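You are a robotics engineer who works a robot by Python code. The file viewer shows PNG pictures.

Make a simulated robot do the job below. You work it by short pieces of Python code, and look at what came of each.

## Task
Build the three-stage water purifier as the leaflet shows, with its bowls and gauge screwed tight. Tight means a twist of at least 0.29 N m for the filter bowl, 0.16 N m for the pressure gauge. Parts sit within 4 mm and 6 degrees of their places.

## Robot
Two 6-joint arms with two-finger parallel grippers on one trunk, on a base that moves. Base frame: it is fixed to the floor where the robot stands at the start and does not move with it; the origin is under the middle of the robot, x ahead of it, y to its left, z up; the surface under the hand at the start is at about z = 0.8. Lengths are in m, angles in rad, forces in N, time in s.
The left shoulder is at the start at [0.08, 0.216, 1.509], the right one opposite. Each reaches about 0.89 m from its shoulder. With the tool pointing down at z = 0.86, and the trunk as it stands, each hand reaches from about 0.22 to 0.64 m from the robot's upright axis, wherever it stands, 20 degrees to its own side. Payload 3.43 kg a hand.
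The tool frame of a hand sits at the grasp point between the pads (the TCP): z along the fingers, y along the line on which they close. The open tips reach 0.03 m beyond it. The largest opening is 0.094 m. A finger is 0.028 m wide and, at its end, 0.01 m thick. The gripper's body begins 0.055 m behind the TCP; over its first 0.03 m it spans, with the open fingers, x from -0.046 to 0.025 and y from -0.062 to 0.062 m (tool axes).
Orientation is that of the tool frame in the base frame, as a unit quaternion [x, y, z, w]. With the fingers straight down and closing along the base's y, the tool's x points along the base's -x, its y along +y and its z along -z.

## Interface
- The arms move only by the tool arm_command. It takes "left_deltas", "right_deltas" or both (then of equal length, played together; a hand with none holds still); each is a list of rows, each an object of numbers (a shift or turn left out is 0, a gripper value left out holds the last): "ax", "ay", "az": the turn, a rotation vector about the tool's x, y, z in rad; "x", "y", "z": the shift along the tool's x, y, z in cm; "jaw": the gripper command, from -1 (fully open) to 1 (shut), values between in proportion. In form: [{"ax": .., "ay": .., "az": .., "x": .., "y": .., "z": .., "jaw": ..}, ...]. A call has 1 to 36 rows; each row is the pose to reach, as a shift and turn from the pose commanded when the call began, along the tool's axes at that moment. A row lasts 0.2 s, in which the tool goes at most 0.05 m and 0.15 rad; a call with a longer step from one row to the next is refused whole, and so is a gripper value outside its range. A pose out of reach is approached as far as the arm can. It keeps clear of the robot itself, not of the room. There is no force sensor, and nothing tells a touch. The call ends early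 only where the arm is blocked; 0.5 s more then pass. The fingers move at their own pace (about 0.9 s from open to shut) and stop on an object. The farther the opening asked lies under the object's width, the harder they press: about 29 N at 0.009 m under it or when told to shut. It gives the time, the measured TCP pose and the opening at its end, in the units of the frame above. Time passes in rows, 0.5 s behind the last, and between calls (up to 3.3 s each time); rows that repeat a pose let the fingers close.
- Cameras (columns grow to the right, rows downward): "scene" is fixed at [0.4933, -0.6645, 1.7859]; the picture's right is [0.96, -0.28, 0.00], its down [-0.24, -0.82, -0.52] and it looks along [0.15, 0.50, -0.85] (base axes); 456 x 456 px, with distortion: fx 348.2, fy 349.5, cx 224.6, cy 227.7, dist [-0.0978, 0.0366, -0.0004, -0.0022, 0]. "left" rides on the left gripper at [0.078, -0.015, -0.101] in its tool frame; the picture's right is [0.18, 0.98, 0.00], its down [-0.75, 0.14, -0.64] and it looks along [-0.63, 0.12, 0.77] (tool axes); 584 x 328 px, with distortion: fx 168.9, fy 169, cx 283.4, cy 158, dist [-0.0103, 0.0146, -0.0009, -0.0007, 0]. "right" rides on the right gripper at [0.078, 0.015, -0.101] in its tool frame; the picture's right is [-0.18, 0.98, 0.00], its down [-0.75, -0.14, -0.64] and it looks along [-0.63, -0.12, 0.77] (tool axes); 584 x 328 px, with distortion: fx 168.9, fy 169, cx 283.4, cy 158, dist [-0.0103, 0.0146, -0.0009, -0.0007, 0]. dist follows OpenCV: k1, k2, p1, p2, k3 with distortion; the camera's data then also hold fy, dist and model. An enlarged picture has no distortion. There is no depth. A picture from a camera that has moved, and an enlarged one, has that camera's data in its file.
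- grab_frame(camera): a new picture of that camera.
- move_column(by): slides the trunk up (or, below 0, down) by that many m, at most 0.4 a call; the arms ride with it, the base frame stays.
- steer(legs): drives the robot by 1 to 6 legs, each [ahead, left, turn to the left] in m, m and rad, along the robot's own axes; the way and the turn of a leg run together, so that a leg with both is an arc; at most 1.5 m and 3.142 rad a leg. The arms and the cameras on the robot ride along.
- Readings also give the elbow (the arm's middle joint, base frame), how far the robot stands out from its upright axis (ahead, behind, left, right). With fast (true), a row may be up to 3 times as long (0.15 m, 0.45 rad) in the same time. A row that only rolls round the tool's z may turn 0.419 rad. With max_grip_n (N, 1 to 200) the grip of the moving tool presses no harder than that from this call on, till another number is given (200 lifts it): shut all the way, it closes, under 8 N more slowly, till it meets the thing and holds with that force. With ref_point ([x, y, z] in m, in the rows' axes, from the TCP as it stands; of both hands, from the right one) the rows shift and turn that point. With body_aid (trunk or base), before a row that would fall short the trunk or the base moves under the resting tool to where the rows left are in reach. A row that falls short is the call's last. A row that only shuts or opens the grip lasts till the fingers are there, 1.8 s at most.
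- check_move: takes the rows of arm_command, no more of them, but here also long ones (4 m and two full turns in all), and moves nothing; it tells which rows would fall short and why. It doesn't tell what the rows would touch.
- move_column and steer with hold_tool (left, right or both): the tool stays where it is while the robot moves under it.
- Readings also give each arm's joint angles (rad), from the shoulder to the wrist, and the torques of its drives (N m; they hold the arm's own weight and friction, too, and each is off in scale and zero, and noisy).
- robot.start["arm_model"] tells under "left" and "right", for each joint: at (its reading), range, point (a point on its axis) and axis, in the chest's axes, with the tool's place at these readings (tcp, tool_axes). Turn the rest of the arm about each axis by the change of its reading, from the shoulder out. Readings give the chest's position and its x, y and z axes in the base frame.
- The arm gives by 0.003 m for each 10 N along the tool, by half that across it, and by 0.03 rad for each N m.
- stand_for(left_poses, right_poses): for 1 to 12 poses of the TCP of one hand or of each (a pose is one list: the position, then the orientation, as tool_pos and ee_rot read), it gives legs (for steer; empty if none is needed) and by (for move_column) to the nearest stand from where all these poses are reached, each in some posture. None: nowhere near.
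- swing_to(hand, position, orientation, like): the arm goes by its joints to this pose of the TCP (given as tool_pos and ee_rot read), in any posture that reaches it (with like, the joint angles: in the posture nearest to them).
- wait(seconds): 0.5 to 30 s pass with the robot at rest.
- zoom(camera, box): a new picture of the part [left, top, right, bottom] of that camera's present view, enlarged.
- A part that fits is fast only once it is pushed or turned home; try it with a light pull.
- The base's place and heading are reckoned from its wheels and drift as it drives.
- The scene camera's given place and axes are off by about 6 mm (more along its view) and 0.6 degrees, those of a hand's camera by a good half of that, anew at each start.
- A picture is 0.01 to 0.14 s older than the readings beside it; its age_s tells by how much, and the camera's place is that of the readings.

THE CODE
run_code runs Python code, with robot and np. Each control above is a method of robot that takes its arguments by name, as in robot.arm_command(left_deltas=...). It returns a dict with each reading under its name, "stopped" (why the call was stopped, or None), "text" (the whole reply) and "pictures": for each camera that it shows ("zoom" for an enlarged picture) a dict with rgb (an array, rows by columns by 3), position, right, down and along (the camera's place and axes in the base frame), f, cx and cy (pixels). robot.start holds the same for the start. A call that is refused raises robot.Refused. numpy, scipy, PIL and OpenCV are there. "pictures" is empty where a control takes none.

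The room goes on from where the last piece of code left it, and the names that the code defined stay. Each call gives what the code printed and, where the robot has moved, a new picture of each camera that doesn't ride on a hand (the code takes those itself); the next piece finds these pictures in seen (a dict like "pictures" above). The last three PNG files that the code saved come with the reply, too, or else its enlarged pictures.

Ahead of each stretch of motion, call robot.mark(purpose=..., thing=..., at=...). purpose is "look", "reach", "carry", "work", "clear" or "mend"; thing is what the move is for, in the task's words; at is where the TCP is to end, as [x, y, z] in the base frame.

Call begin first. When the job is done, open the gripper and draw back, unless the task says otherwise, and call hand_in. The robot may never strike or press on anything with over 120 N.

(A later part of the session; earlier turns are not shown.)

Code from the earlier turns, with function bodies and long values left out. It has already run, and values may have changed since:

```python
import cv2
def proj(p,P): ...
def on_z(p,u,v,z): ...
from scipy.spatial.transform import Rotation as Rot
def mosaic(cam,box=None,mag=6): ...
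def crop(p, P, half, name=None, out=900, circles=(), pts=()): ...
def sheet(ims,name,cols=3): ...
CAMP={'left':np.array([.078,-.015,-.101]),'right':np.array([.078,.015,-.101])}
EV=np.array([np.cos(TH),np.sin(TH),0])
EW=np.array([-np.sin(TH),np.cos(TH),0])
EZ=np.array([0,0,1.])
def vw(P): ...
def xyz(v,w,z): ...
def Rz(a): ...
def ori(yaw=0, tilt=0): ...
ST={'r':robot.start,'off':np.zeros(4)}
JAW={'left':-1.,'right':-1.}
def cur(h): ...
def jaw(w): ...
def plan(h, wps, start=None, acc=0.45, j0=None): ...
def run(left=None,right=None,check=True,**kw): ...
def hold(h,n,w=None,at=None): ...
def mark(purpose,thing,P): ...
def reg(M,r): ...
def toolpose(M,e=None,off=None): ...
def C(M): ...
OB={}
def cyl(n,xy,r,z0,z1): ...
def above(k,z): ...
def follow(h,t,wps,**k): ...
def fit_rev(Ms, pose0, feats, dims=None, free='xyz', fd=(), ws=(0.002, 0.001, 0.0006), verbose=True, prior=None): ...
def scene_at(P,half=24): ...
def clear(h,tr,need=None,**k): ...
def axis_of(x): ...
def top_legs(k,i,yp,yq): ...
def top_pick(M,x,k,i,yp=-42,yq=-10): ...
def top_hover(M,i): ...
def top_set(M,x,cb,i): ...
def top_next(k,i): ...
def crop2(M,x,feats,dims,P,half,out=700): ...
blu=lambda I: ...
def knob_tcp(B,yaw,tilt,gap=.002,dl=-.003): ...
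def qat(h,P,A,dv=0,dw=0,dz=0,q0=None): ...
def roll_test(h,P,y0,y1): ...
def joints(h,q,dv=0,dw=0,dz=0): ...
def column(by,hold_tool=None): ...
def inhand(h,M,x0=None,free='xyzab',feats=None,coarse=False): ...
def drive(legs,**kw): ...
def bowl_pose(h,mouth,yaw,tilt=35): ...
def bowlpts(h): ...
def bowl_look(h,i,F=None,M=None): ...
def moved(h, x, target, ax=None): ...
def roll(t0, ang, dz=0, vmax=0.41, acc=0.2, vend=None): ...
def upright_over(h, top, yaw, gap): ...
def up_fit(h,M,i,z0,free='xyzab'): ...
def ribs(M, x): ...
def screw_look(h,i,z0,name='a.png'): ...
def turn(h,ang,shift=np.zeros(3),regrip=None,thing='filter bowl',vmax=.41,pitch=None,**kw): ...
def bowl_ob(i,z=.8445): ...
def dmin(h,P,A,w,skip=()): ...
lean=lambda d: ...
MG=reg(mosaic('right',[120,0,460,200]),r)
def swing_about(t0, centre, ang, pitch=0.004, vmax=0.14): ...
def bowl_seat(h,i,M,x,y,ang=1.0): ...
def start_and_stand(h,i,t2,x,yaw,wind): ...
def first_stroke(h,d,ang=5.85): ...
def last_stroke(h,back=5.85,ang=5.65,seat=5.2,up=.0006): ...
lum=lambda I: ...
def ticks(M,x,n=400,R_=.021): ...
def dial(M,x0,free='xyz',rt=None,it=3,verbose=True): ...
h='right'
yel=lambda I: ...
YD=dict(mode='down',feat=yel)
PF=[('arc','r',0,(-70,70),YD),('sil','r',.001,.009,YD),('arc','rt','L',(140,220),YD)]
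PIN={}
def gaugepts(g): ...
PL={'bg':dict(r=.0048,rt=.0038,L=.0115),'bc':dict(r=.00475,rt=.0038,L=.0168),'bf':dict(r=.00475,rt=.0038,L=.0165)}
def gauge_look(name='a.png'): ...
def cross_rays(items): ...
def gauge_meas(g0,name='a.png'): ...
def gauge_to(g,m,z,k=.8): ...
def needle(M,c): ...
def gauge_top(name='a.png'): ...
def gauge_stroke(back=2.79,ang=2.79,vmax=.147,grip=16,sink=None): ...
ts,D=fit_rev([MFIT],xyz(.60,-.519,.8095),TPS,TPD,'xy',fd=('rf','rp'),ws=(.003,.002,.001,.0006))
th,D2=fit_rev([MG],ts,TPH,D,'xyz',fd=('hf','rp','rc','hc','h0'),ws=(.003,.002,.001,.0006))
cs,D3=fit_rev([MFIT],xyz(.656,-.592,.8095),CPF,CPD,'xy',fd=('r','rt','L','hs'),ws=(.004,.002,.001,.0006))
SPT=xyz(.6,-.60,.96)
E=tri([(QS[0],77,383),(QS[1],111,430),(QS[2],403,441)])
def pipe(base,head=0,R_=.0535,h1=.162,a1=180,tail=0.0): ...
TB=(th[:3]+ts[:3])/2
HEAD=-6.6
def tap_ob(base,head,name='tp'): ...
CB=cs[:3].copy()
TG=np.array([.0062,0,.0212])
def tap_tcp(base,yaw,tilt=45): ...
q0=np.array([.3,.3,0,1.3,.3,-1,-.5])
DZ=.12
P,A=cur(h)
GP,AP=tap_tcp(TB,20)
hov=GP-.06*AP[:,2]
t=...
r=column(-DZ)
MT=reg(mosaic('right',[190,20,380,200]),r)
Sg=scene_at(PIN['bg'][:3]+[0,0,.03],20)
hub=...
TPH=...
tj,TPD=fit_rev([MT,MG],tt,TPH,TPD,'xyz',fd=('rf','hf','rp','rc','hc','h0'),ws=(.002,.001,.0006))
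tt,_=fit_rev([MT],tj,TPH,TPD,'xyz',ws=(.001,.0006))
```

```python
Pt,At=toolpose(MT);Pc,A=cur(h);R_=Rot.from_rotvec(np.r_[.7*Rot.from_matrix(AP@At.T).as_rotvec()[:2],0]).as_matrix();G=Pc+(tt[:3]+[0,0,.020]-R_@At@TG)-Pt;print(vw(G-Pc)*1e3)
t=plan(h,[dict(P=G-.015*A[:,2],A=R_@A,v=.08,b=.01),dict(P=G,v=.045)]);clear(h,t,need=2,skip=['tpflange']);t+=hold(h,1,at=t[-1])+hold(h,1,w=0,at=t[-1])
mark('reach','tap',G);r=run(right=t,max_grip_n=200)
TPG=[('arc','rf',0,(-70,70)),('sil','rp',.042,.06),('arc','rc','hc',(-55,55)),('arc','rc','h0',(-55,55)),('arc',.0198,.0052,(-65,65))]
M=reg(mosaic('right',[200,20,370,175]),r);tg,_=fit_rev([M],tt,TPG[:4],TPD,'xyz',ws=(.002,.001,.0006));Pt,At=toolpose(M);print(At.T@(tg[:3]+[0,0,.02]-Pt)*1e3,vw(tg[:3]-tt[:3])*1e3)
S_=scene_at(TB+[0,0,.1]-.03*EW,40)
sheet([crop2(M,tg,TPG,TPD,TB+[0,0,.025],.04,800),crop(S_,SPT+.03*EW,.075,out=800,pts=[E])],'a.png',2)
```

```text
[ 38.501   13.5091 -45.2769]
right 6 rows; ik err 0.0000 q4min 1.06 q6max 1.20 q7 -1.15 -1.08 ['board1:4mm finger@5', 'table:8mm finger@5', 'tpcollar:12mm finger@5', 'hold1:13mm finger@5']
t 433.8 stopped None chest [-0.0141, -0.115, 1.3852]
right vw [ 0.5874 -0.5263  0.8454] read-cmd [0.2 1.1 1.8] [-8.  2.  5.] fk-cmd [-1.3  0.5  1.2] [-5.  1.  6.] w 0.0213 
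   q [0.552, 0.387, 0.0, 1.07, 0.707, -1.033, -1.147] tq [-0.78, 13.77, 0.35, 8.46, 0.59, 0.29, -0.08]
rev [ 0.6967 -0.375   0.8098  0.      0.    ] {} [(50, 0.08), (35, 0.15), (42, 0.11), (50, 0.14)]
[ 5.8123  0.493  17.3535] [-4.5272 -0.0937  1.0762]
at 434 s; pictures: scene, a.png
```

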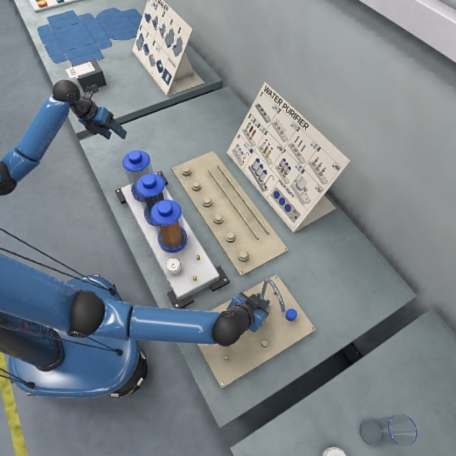

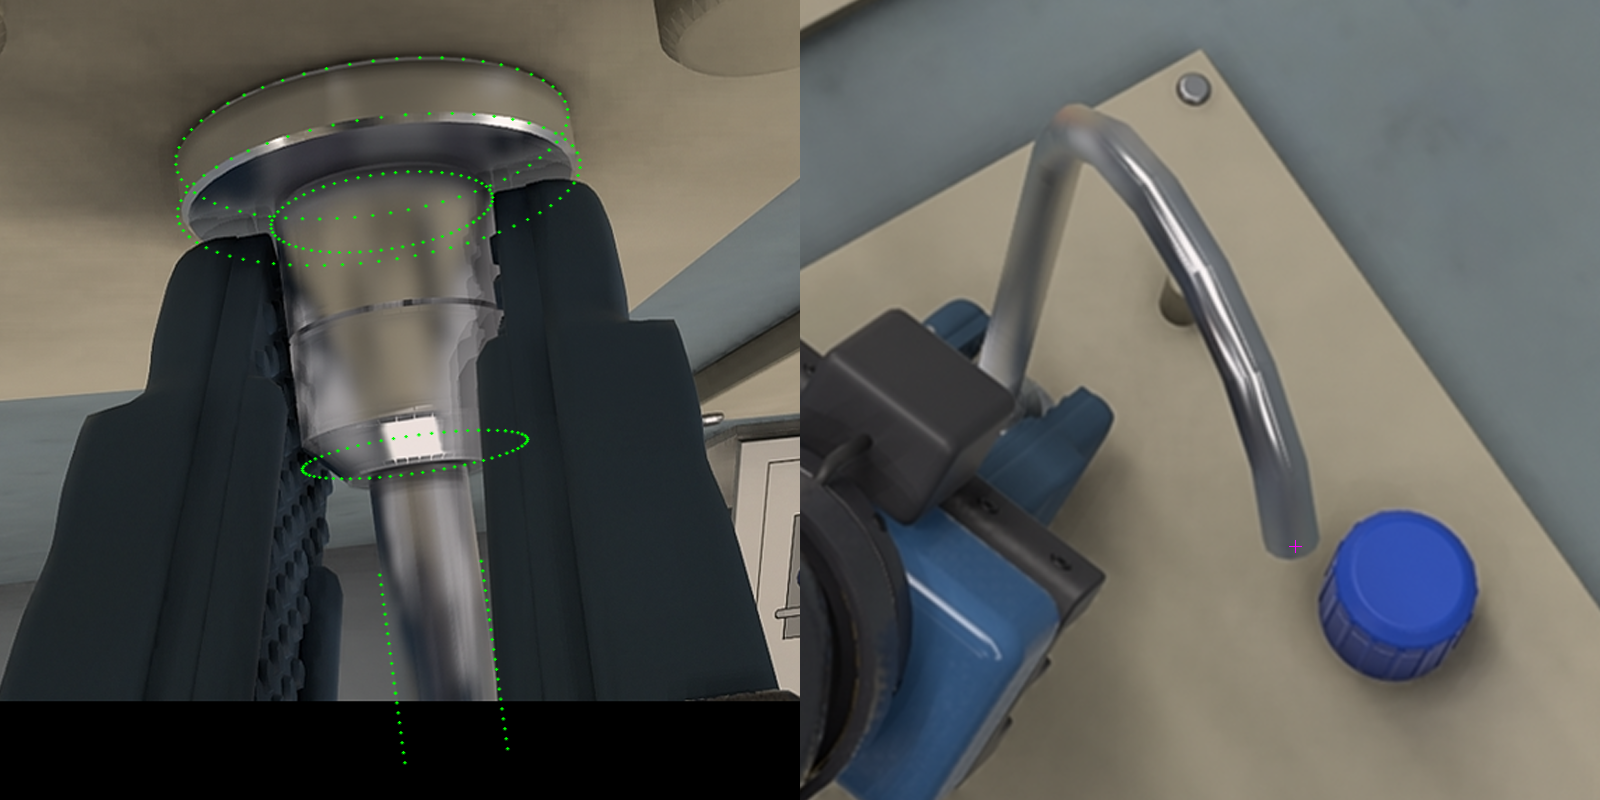

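```python
TBT=At.T@(tt[:3]-Pt);TAX=At.T@EZ;TA0=At.copy();print(TBT*1e3)
def tappts():
    a=np.linspace(0,6.28,24);X=[np.c_[.02*np.cos(a),.02*np.sin(a),z+0*a] for z in(0,.006)]+[pipe(np.zeros(3),HEAD,.045,.168,162)]
    return TBT+np.vstack(X)@TA0
for k in[k for k in OB if k.startswith('tp')]: OB.pop(k)
P,A=cur(h);AH=Rz(np.radians(7.0))@A;H=above(PIN['bf'],.841+.0165+.008)-AH@TBT-(Pt-P)
t=plan(h,[dict(P=P+[0,0,.04],v=.07,b=.012),dict(P=above(P*.75+H*.25,H[2]+.012),v=.18,b=.03),dict(P=above(H,H[2]+.012),A=AH,v=.18,b=.012),dict(P=H,v=.06)],acc=.35)
qs=clear(h,[(p,a,jaw(.022)) for p,a,_ in t],held=tappts(),skip=['board1','table'],top=6)
mark('carry','tap',H);r=run(right=t)
M=reg(mosaic('right',[200,20,370,175]),r);Pt,At=toolpose(M);S_=scene_at(Pt+At@TBT+[0,0,.1]-.03*EW,45)
sheet([crop(M,Pt+At@TBT+[0,0,.01],.045,out=900),crop(S_,Pt+At@TBT+[0,0,.1]-.035*EW,.085,out=900)],'a.png',2)
```

```text
[17.6871 -1.0318 35.2805]
right 14 rows; ik err 0.0000 q4min 1.09 q6max 1.22 q7 -1.13 -0.71 ['bf:15mm finger@13', 'hold1:18mm finger@0', 'manifold:25mm held@13', 'bowl3:26mm plate@12', 'gaugeP:31mm finger@13', 'hold2:31mm finger@0']
t 437.1 stopped None chest [-0.0138, -0.1151, 1.3852]
right vw [ 0.4953 -0.3187  0.9021] read-cmd [-0.2  0.9 -0.8] [-8.  2.  4.] fk-cmd [-0.5  0.9  0.4] [-9. -0.  2.] w 0.0213 
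   q [0.182, -0.066, 0.0, 1.834, 0.49, -1.147, -0.716] tq [-0.65, 7.86, 0.46, 9.61, 0.77, 0.77, -0.09]
at 437 s; pictures: scene, a.png
```

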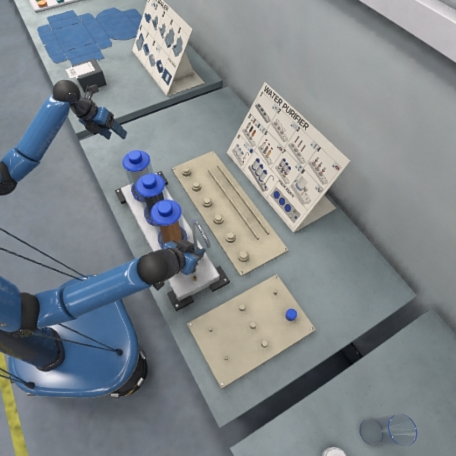

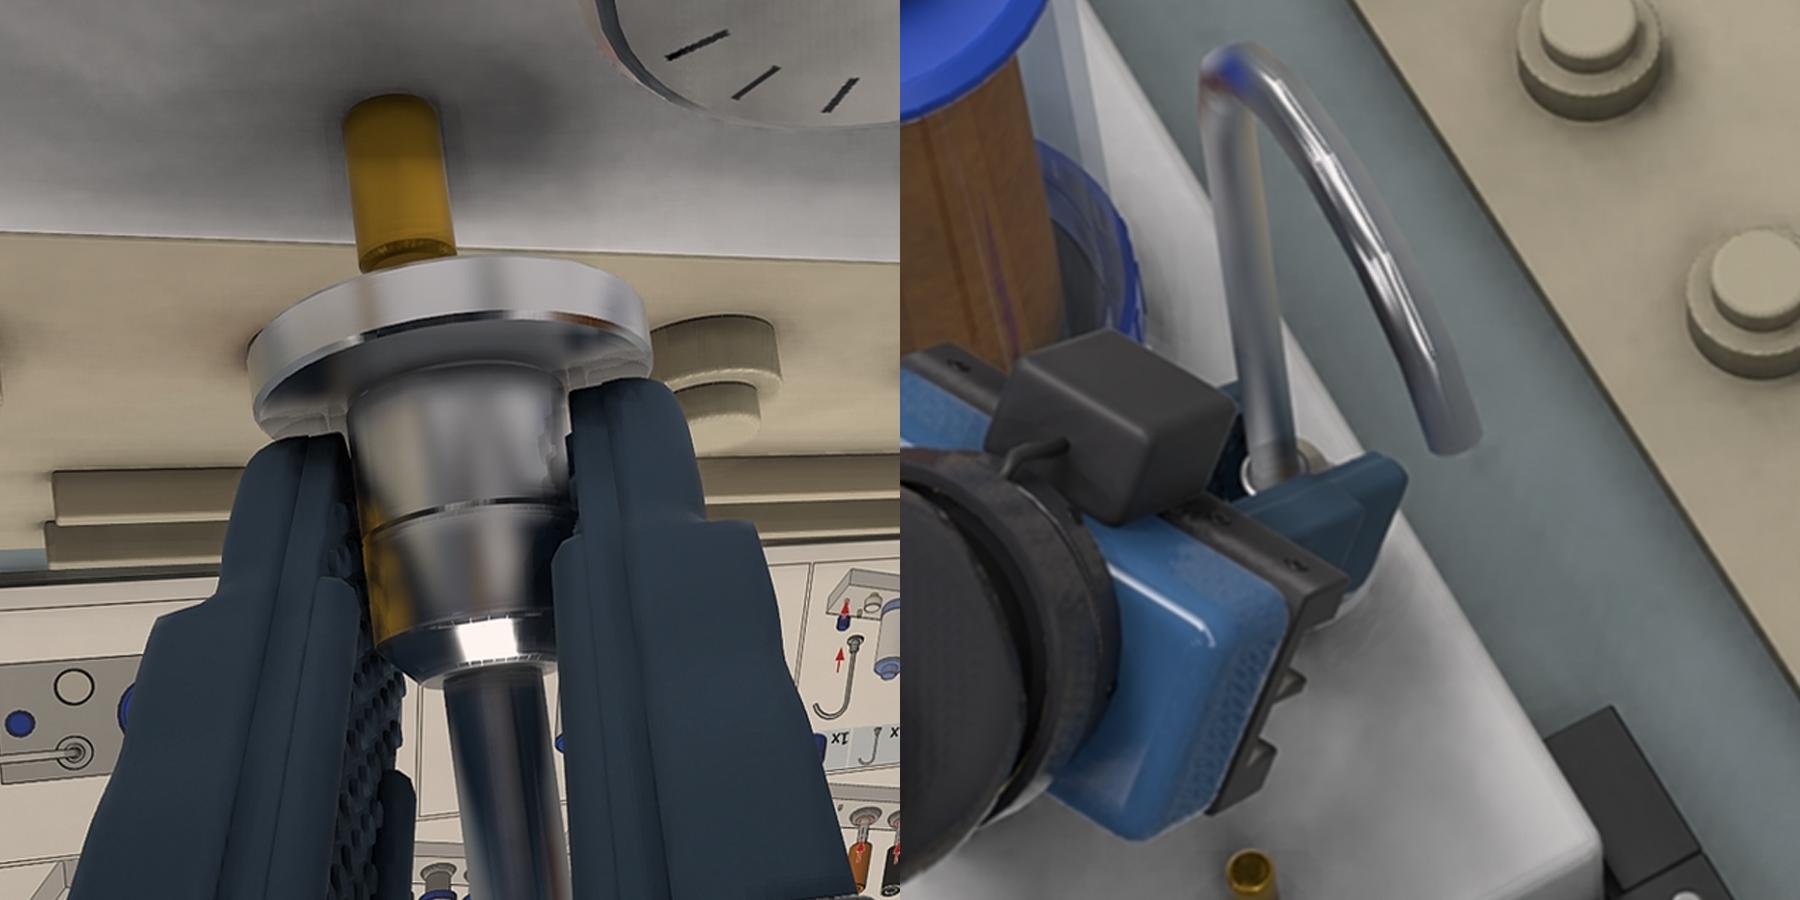

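```python
TF=[('sil','rs',.001,.0045),('arc','rs','hb',(-75,75)),('sil','rp',.037,.052),('arc','rc','hg',(-55,55))]
TD2=dict(TPD,rs=.0198,hb=.0003,hg=.0197)
_,TD2=fit_rev([MT],tt,TF,TD2,'',fd=('rs','hb','hg'),ws=(.001,.0006,.0004))
def tap_meas(M,S_,name='a.png',pin=True):
    Pt,At=toolpose(M);ax=At@TAX;x0=np.r_[Pt+At@TBT,-ax[1],ax[0]]
    x,_=fit_rev([M],x0,TF[1:3],TD2,'xyz',ws=(.002,.001),verbose=False,prior=lambda z,D:(z[:3]-x0[:3])*1e3*2)
    e2=np.cross(EZ,x[:3]-C(M)['position']);e2/=np.linalg.norm(e2)
    x,_=fit_rev([M],x,TF,TD2,'xyzab',ws=(.001,.0006,.0004),prior=lambda z,D:np.array([(axis_of(z)-ax)@np.cross(e2,EZ)*1e3]))
    p,_=fit_rev([M],PIN['bf'],[PF[0],('sil','r',.002,.008,YD)],PL['bf'],'xy',ws=(.003,.0015,.0008,.0005)) if pin else (PIN['bf'],0)
    xs0=x.copy();xs0[:3]+=PIN['bf'][:3]-p[:3];o=C(S_)['position'];es=np.cross(EZ,xs0[:3]-o);es/=np.linalg.norm(es);ea=np.cross(es,EZ)
    y,_=fit_rev([S_],xs0,[('sil',.0049,.045,.15)],{},'xyab',ws=(.003,.0015,.001,.0006),prior=lambda z,D:np.array([(z[:3]-xs0[:3])@ea*1e3,(axis_of(z)-axis_of(xs0))@ea*1e2]))
    N=[];D_=[]
    for M_,f,ref in((M,x,p[:3]),(S_,y,PIN['bf'][:3])):
        n=np.cross(f[:3]-C(M_)['position'],axis_of(f));n/=np.linalg.norm(n);N.append(n);D_.append(n@(f[:3]-ref))
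    d=(x[:3]-C(M)['position']);n=np.cross(d,N[0]);n/=np.linalg.norm(n);m=np.linalg.solve(np.vstack(N+[n]),D_+[n@(x[:3]-p[:3])]);axm=np.cross(*N);axm/=axm[2]
    print('hand only',(vw(x[:3]-p[:3])*1e3).round(2),'both',(vw(m)*1e3).round(2),'lean',(vw(axm)[:2]*1e3).round(1),'in tool',(At.T@(x[:3]-Pt)*1e3).round(1))
    q=crop2(M,x,TF,TD2,x[:3]+[0,0,.012],.045,900);q['im']=np.maximum(q['im'],crop2(M,p,PF,PL['bf'],x[:3]+[0,0,.012],.045,900)['im'])
    q2=crop2(S_,y,[('sil',.0049,.045,.15)],{},x[:3]+[0,0,.1]-.035*EW,.085,900);sheet([q,q2],name,2);return x,m,axm,q2
x,m,axm,q2=tap_meas(M,S_)
def heading(q,u,v,base,ax):
    E_=on_z(q,u,v,base[2]+.1837);d=vw(E_-base-ax*.1837);print('spout',d,'heading',np.degrees(np.arctan2(d[0],-d[1])).round(1))
heading(q2,1455-900,437,PIN['bf'][:3]+m,axm)
```

```text
rev [ 0.7011 -0.3739  0.8088  0.      0.    ] {'rs': 0.01984, 'hb': 0.00033, 'hg': 0.01978} [(50, 0.05), (50, 0.06), (50, 0.04), (49, 0.02)]
rev [ 0.5631 -0.1902  0.8644 -0.0009  0.0009] {} [(50, 0.05), (50, 0.04), (50, 0.02), (47, 0.02)]
rev [ 0.5637 -0.1933  0.841   0.      0.    ] {} [(50, 0.04), (50, 0.0)]
rev [ 0.5627 -0.1877  0.8644 -0.0008  0.0007] {} [(47, 0.03)]
hand only [ 0.11  3.16 23.42] both [-0.73  2.84 23.78] lean [0.8 0.6] in tool [18.6  0.3 35. ]
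spout [-0.001  -0.0867  0.    ] heading -0.6
at 437 s; pictures: a.png
```

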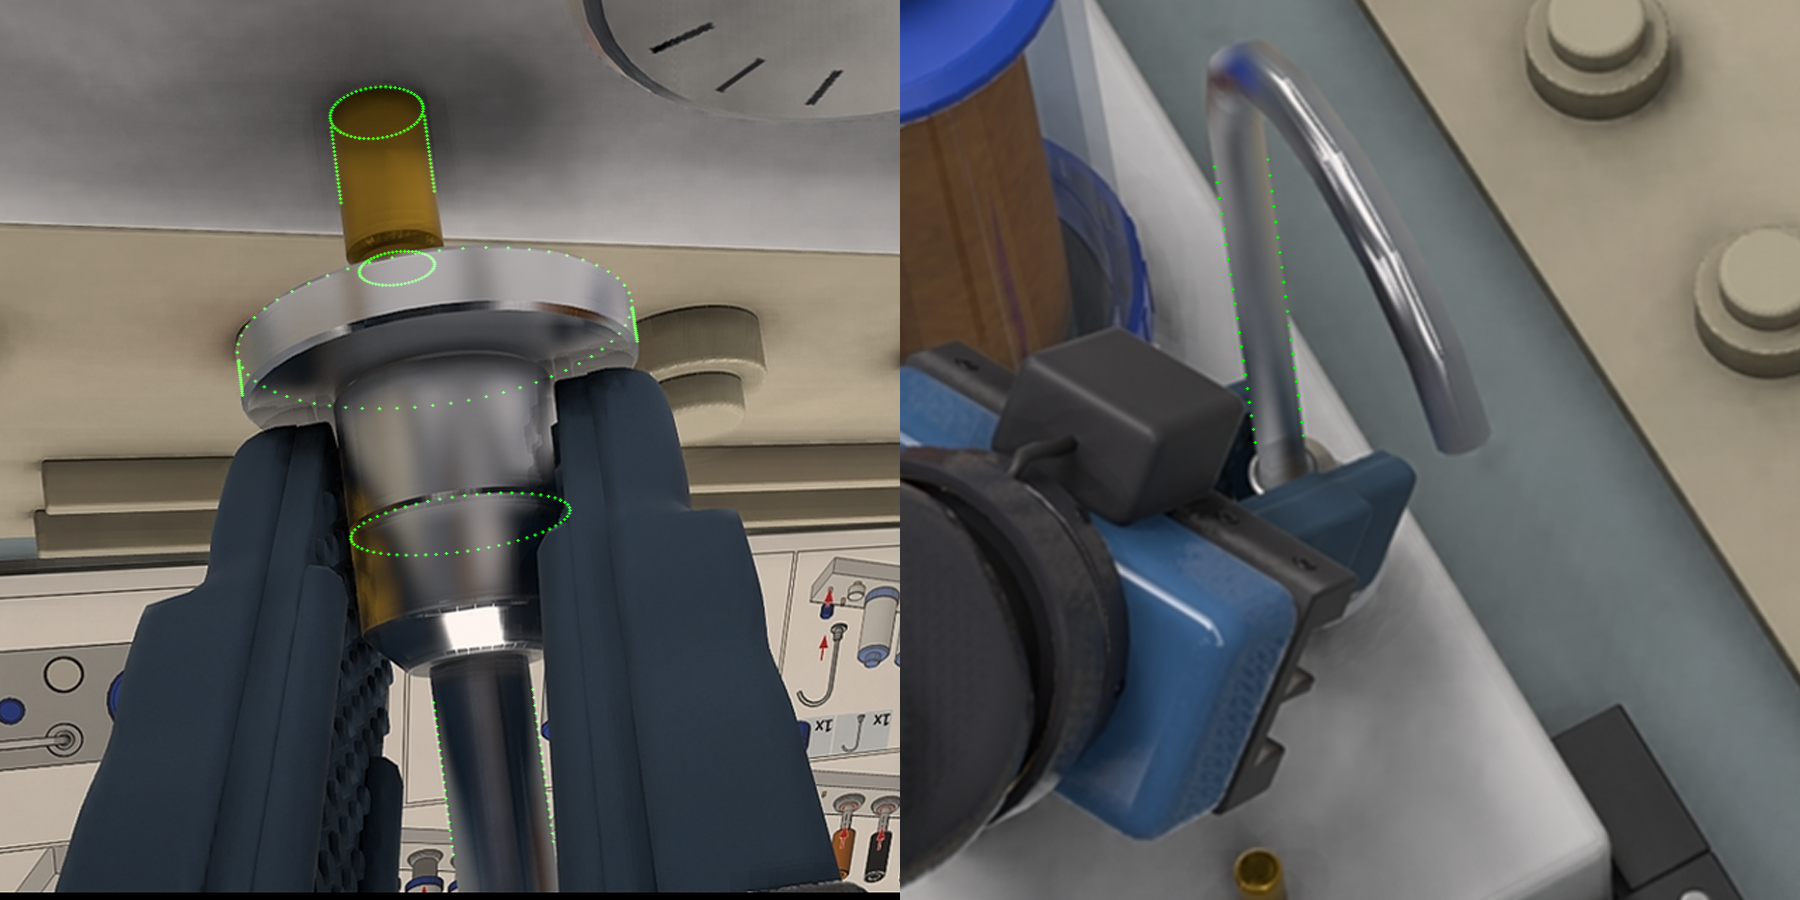

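```python
heading(q2,564,437,PIN['bf'][:3]+m,axm)
Pt,At=toolpose(M);TBT=At.T@(x[:3]-Pt);TAX=At.T@axis_of(x)
P,A=cur(h);t=plan(h,[dict(P=P+[-m[0]*.85,-m[1]*.85,.019-m[2]],v=.02)]);mark('carry','tap',t[-1][0]);r=run(right=t)
def tap_look(**k):
    M=reg(mosaic('right',[200,20,370,175]),ST['r']);Pt,At=toolpose(M);S_=scene_at(Pt+At@TBT+[0,0,.1]-.03*EW,45);return (M,S_)+tap_meas(M,S_,**k)
M,S_,x,m,axm,q2=tap_look()
```

```text
spout [ 0.0004 -0.0875  0.    ] heading 0.2
t 437.7 stopped None chest [-0.0137, -0.1152, 1.3852]
right vw [ 0.4959 -0.3211  0.8973] read-cmd [ 0.6  1.4 -0.2] [-10.  -1.   1.] fk-cmd [-1.   1.2  0.7] [-9. -0.  4.] w 0.0213 
   q [0.188, -0.065, 0.0, 1.819, 0.497, -1.138, -0.73] tq [-1.03, 7.85, 0.43, 9.92, 0.66, 0.74, -0.04]
rev [ 0.5639 -0.192   0.8599 -0.001   0.0009] {} [(50, 0.11), (49, 0.04), (50, 0.01), (46, 0.02)]
rev [ 0.5628 -0.1925  0.841   0.      0.    ] {} [(50, 0.03), (50, 0.0)]
rev [ 0.5646 -0.1904  0.8599 -0.0009  0.0008] {} [(46, 0.03)]
hand only [ 1.19  0.19 18.9 ] both [ 0.54 -0.06 19.18] lean [1.  0.7] in tool [18.5  0.2 35.2]
at 438 s; pictures: scene, a.png
```

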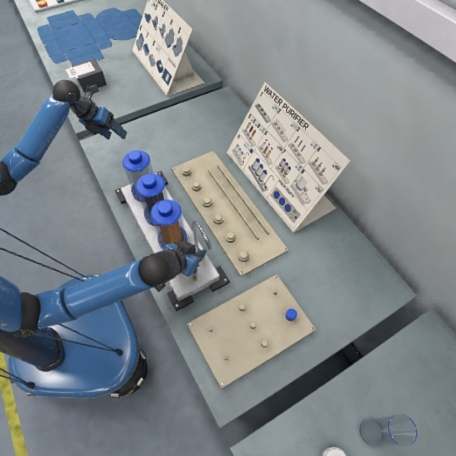

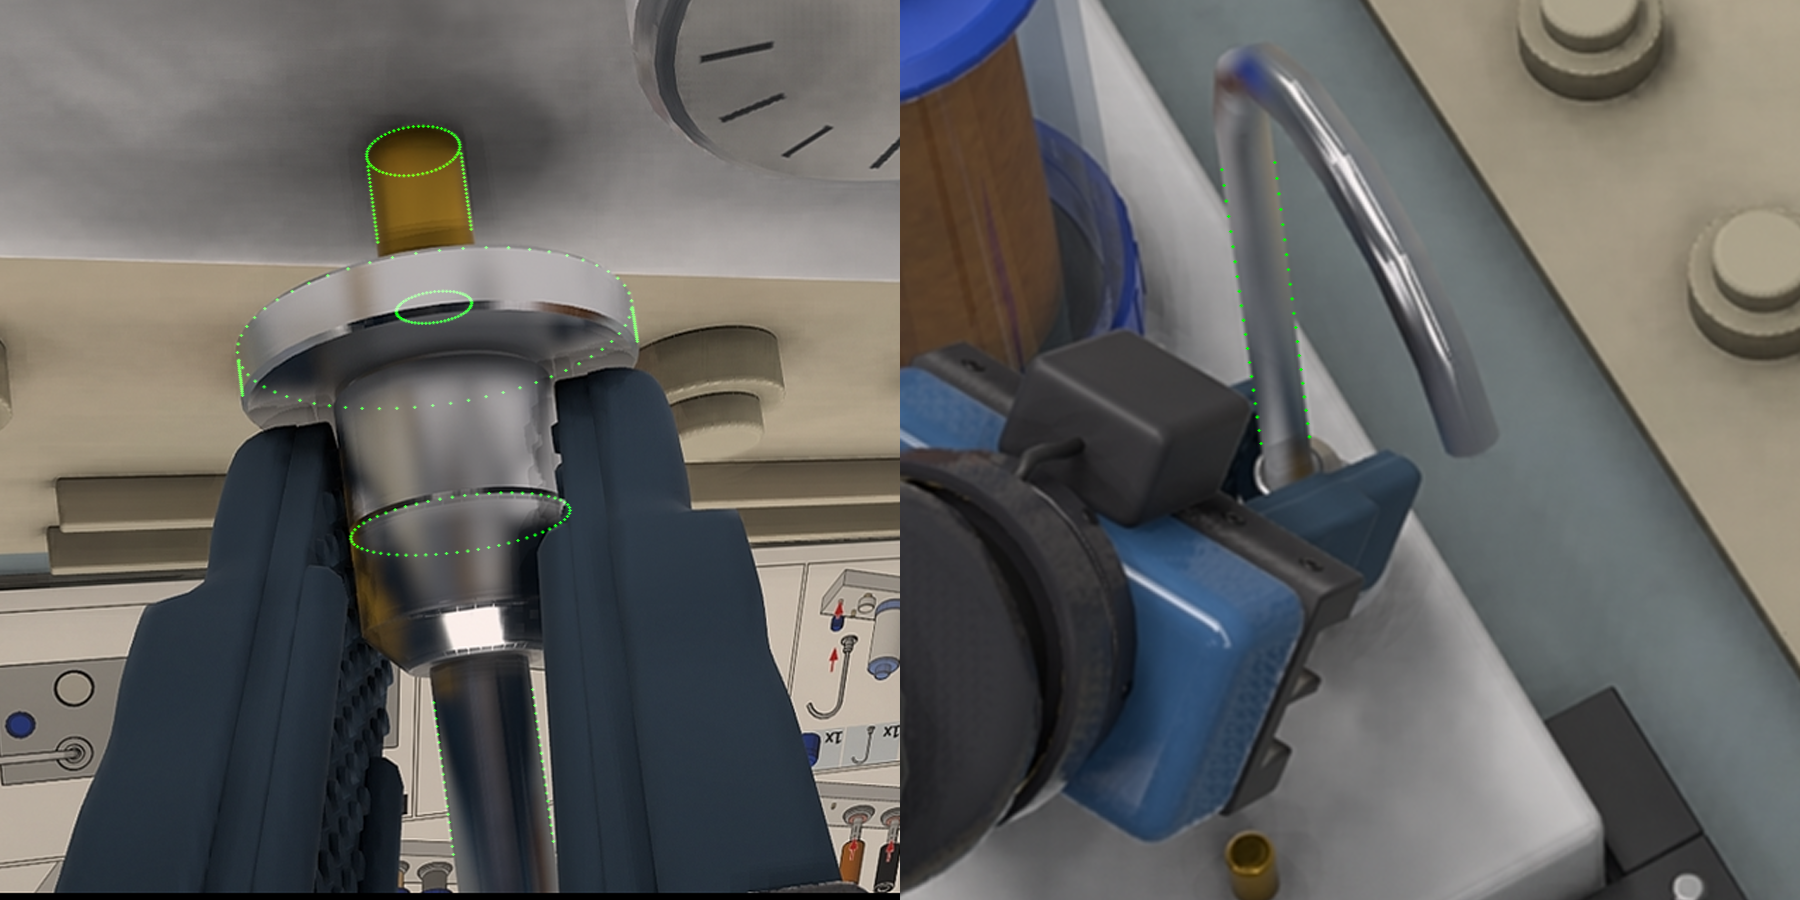

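```python
P,A=cur(h);P1=P-.0004*EV;t=plan(h,[dict(P=P1-[0,0,.0015],v=.012,b=.001),dict(P=P1-[0,0,.008],v=.015)]);mark('carry','tap',t[-1][0]);r=run(right=t)
M,S_,x,m,axm,q2=tap_look()
```

```text
t 438.8 stopped None chest [-0.0128, -0.114, 1.3834]
right vw [ 0.4955 -0.3211  0.8893] read-cmd [0.4 1.5 0.7] [-7.  0.  2.] fk-cmd [ 0.   2.6 -1.7] [-10.   2.   5.] w 0.0213 
   q [0.188, -0.066, 0.0, 1.794, 0.503, -1.117, -0.744] tq [-0.71, 8.49, 0.41, 10.15, 0.61, 0.64, -0.08]
rev [ 0.5636 -0.1921  0.851  -0.0039  0.0006] {} [(50, 0.14), (47, 0.05), (50, 0.01), (48, 0.02)]
rev [ 0.5624 -0.1928  0.841   0.      0.    ] {} [(50, 0.09), (4, 0.19)]
rev [ 0.5641 -0.19    0.851  -0.0037  0.0016] {} [(49, 0.03)]
hand only [ 1.34  0.45 10.05] both [-0.11 -0.11 10.67] lean [2.8 4.1] in tool [18.6  0.1 35.1]
at 439 s; pictures: scene, a.png
```

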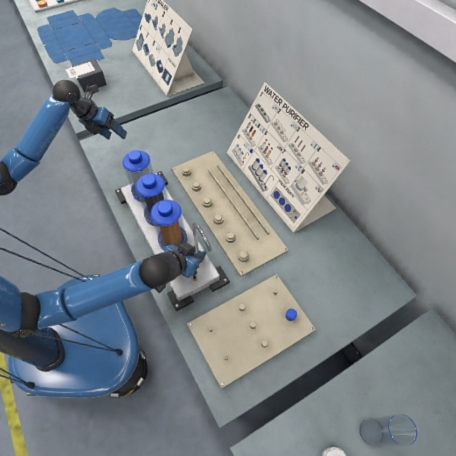

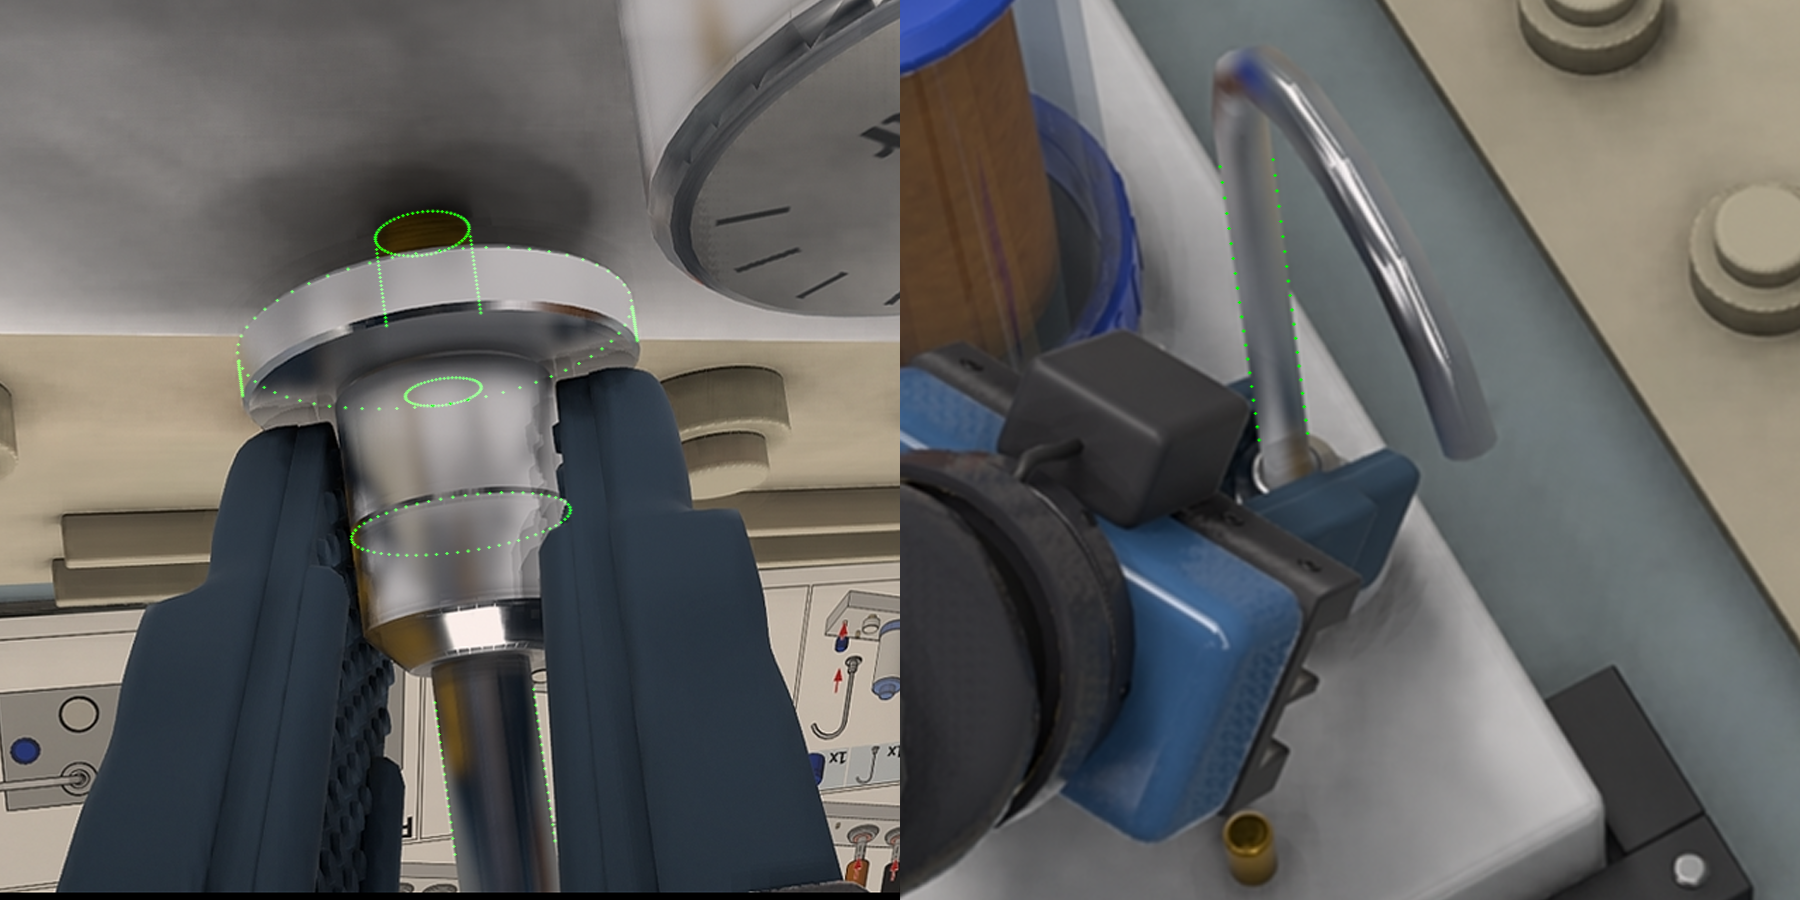

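```python
S_a=S_;P,A=cur(h);t=plan(h,[dict(P=P-[0,0,.0127],v=.016)]);mark('work','tap',t[-1][0]);r=run(right=t)
M,S_,x,m,axm,q2=tap_look(pin=False)
def shift_between(Ma,Mb,P,half):
    a=crop(Ma,P,half,out=300)['im'].mean(2).astype(np.float32);b=crop(Mb,P,half,out=300)['im'].mean(2).astype(np.float32)
    res=cv2.matchTemplate(b,a[90:210,90:210],cv2.TM_CCOEFF_NORMED);i,j=np.unravel_index(res.argmax(),res.shape);q=crop(Ma,P,half,out=300);dz=proj(q,P+[0,0,.001])[0]-proj(q,P)[0]
    d=np.array([j-90,i-90]);return (d@dz/(dz@dz)).round(2),d,res.max().round(2)
ARC=PIN['bf'][:3]+[0,0,.213]-.045*EW
print('arc moved (mm up)',shift_between(S_a,S_,ARC+[0,0,.0107],.03))
```

```text
t 440.0 stopped None chest [-0.0133, -0.1137, 1.3836]
right vw [ 0.4955 -0.3211  0.8766] read-cmd [0.7 1.9 2.6] [-7. -4.  2.] fk-cmd [0.5 2.6 0.9] [-6. -2.  4.] w 0.0213 
   q [0.19, -0.066, 0.0, 1.759, 0.517, -1.084, -0.766] tq [-0.64, 5.86, 0.4, 7.48, 0.08, 0.17, -0.08]
rev [ 0.564  -0.1923  0.8406  0.0021 -0.0013] {} [(50, 0.04), (50, 0.09), (49, 0.03), (50, 0.03)]
rev [ 0.5641 -0.1923  0.8406  0.0022 -0.0004] {} [(49, 0.03)]
hand only [-0.31 -1.36 -0.42] both [-0.25 -1.33 -0.45] lean [-0.6 -1.3] in tool [18.8  0.3 34.6]
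arc moved (mm up) (np.float64(-11.51), array([ 3, 30]), np.float32(0.99))
at 440 s; pictures: scene, a.png
```

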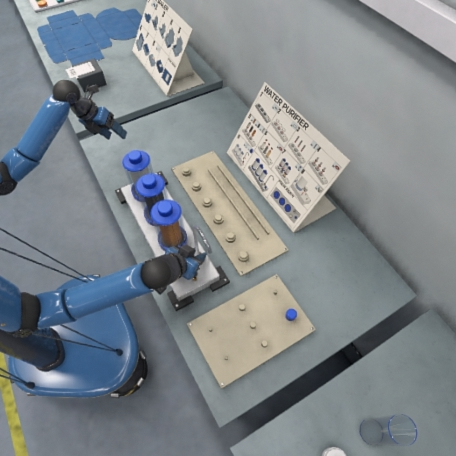

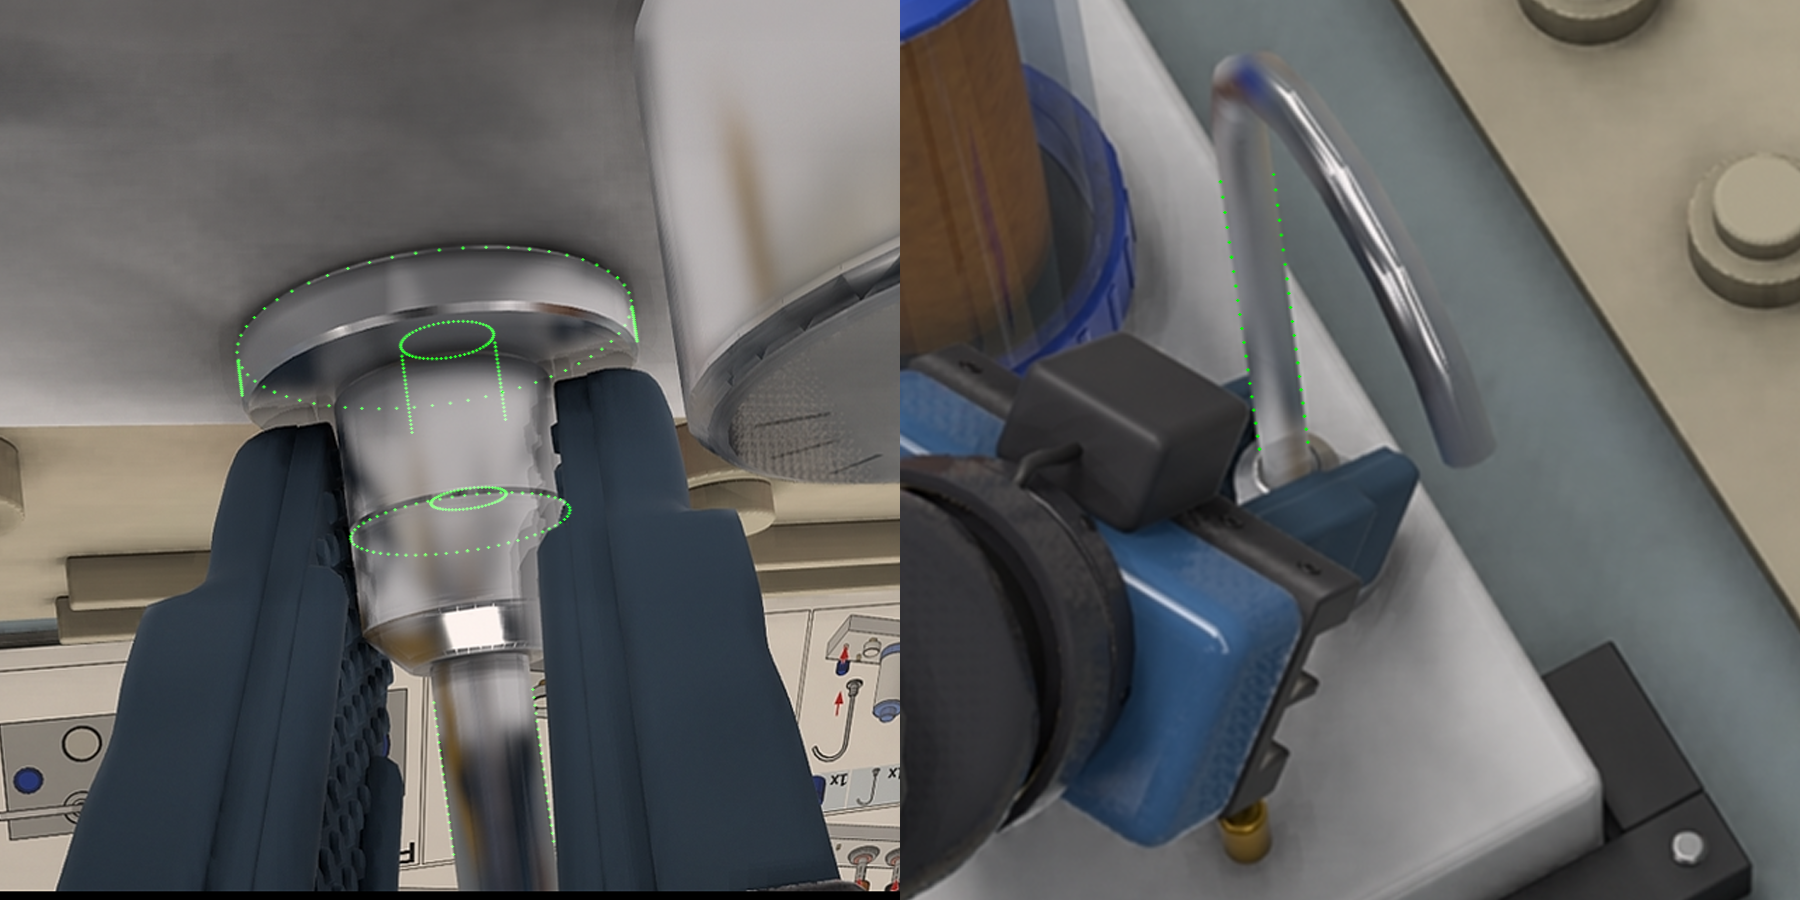

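```python
S_b=S_;P,A=cur(h);t=plan(h,[dict(P=P+[0,0,.0042],v=.015)]);mark('work','tap',t[-1][0]);r=run(right=t)
M,S_,x,m,axm,q2=tap_look(pin=False);print('arc moved (mm up)',shift_between(S_b,S_,ARC,.03))
```

```text
t 440.9 stopped None chest [-0.0131, -0.1136, 1.3834]
right vw [ 0.4955 -0.3211  0.8808] read-cmd [-0.2  1.5 -0.9] [-6.  2.  5.] fk-cmd [ 0.5  2.  -1.7] [-6.  2.  3.] w 0.0213 
   q [0.192, -0.065, 0.0, 1.765, 0.515, -1.094, -0.761] tq [0.14, 8.8, 0.39, 10.13, 0.48, 0.65, -0.12]
rev [ 0.5642 -0.1928  0.8421  0.002   0.0026] {} [(49, 0.08), (50, 0.04), (49, 0.01), (50, 0.02)]
rev [ 0.5639 -0.1927  0.8421  0.002   0.0028] {} [(44, 0.03)]
hand only [-0.29 -1.86  1.09] both [-0.58 -1.97  1.22] lean [ 2.4 -2.4] in tool [18.6  0.2 35. ]
arc moved (mm up) (np.float64(2.22), array([ 2, -6]), np.float32(1.0))
at 441 s; pictures: scene, a.png
```

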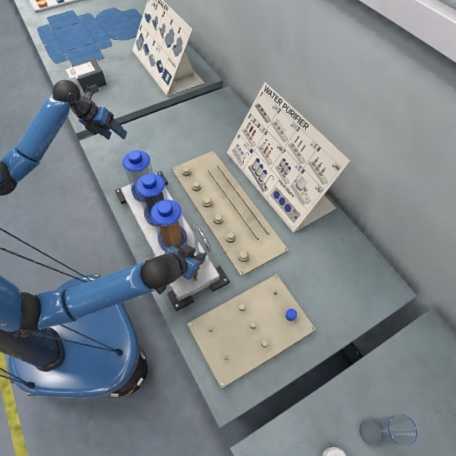

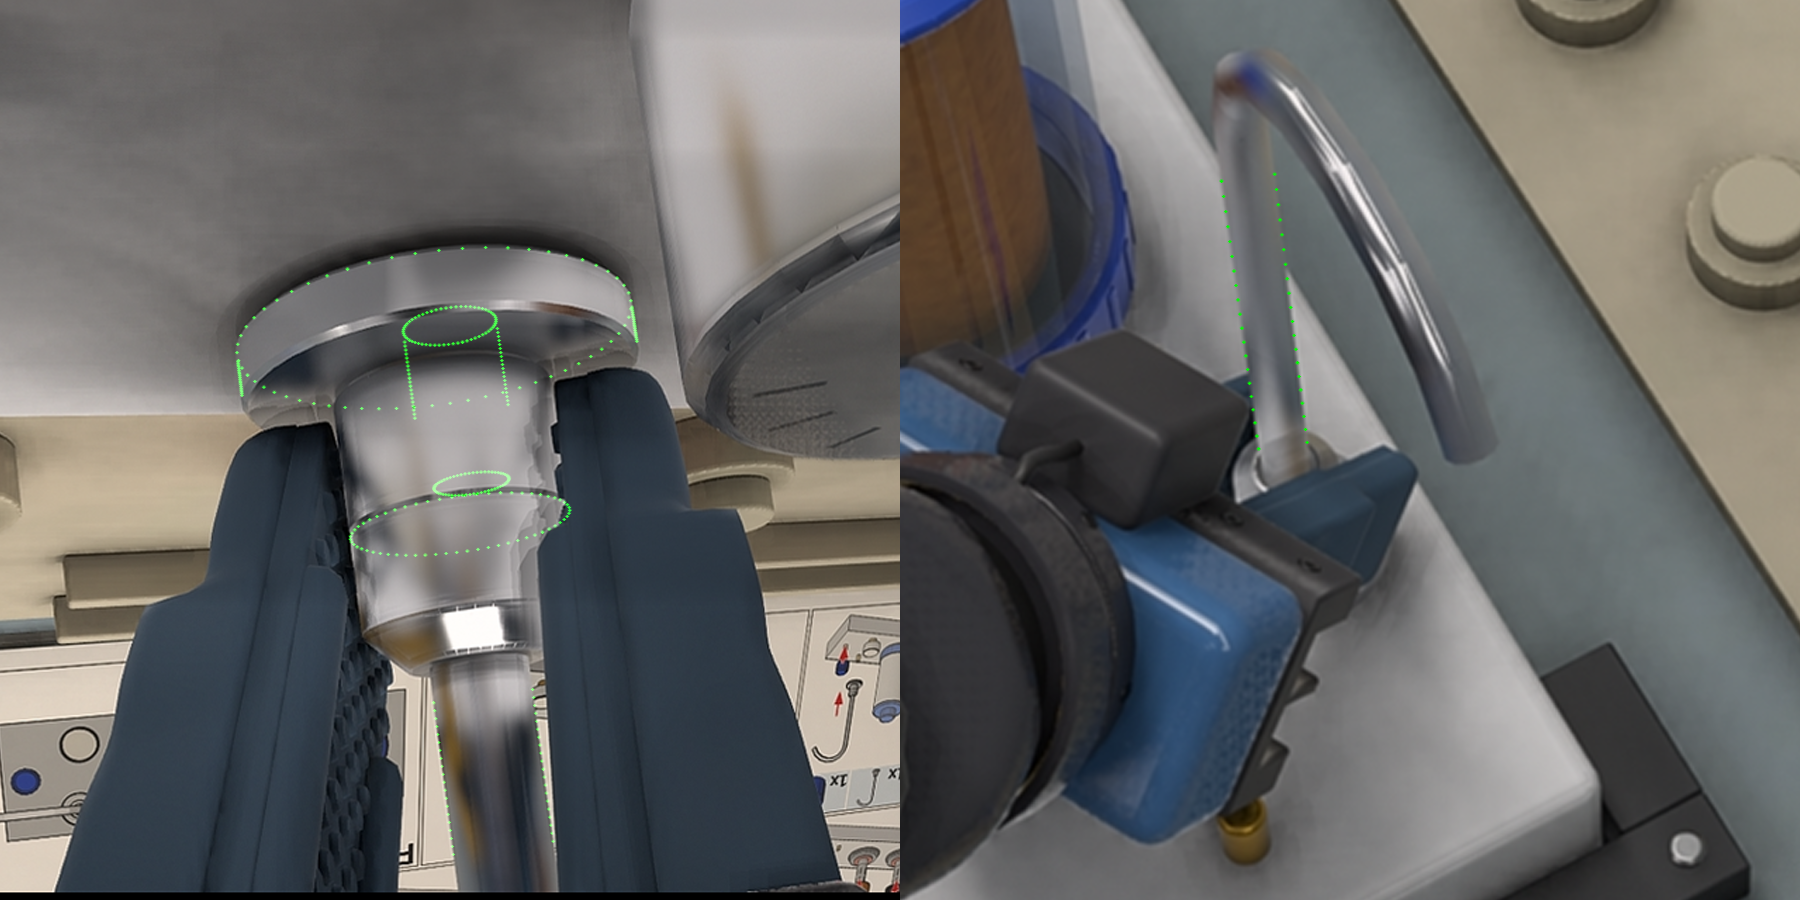

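```python
P,A=cur(h);t=plan(h,[dict(P=P-[0,0,.0075],v=.016)]);mark('work','tap',t[-1][0]);r=run(right=t)
M,S_,x,m,axm,q2=tap_look(pin=False);print('arc moved (mm up) against the first push',shift_between(S_b,S_,ARC,.03));S_c=S_
```

```text
t 441.7 stopped None chest [-0.0157, -0.1135, 1.3859]
right vw [ 0.4955 -0.3211  0.8733] read-cmd [0.  0.9 5.9] [-5. -2.  5.] fk-cmd [-0.7  2.7  6.6] [-4. -2.  7.] w 0.0213 
   q [0.192, -0.063, 0.0, 1.754, 0.522, -1.086, -0.771] tq [-0.16, 5.05, 0.36, 5.44, -0.67, 0.22, 0.02]
rev [ 0.5645 -0.1922  0.84    0.0031 -0.0003] {} [(50, 0.03), (50, 0.08), (49, 0.03), (50, 0.03)]
rev [ 0.564  -0.1921  0.84    0.0032  0.0006] {} [(46, 0.04)]
hand only [ 0.15 -1.37 -0.96] both [-0.47 -1.61 -0.7 ] lean [ 0.2 -2.5] in tool [18.9  0.3 34.5]
arc moved (mm up) against the first push (np.float64(1.11), array([ 1, -3]), np.float32(1.0))
at 442 s; pictures: scene, a.png
```

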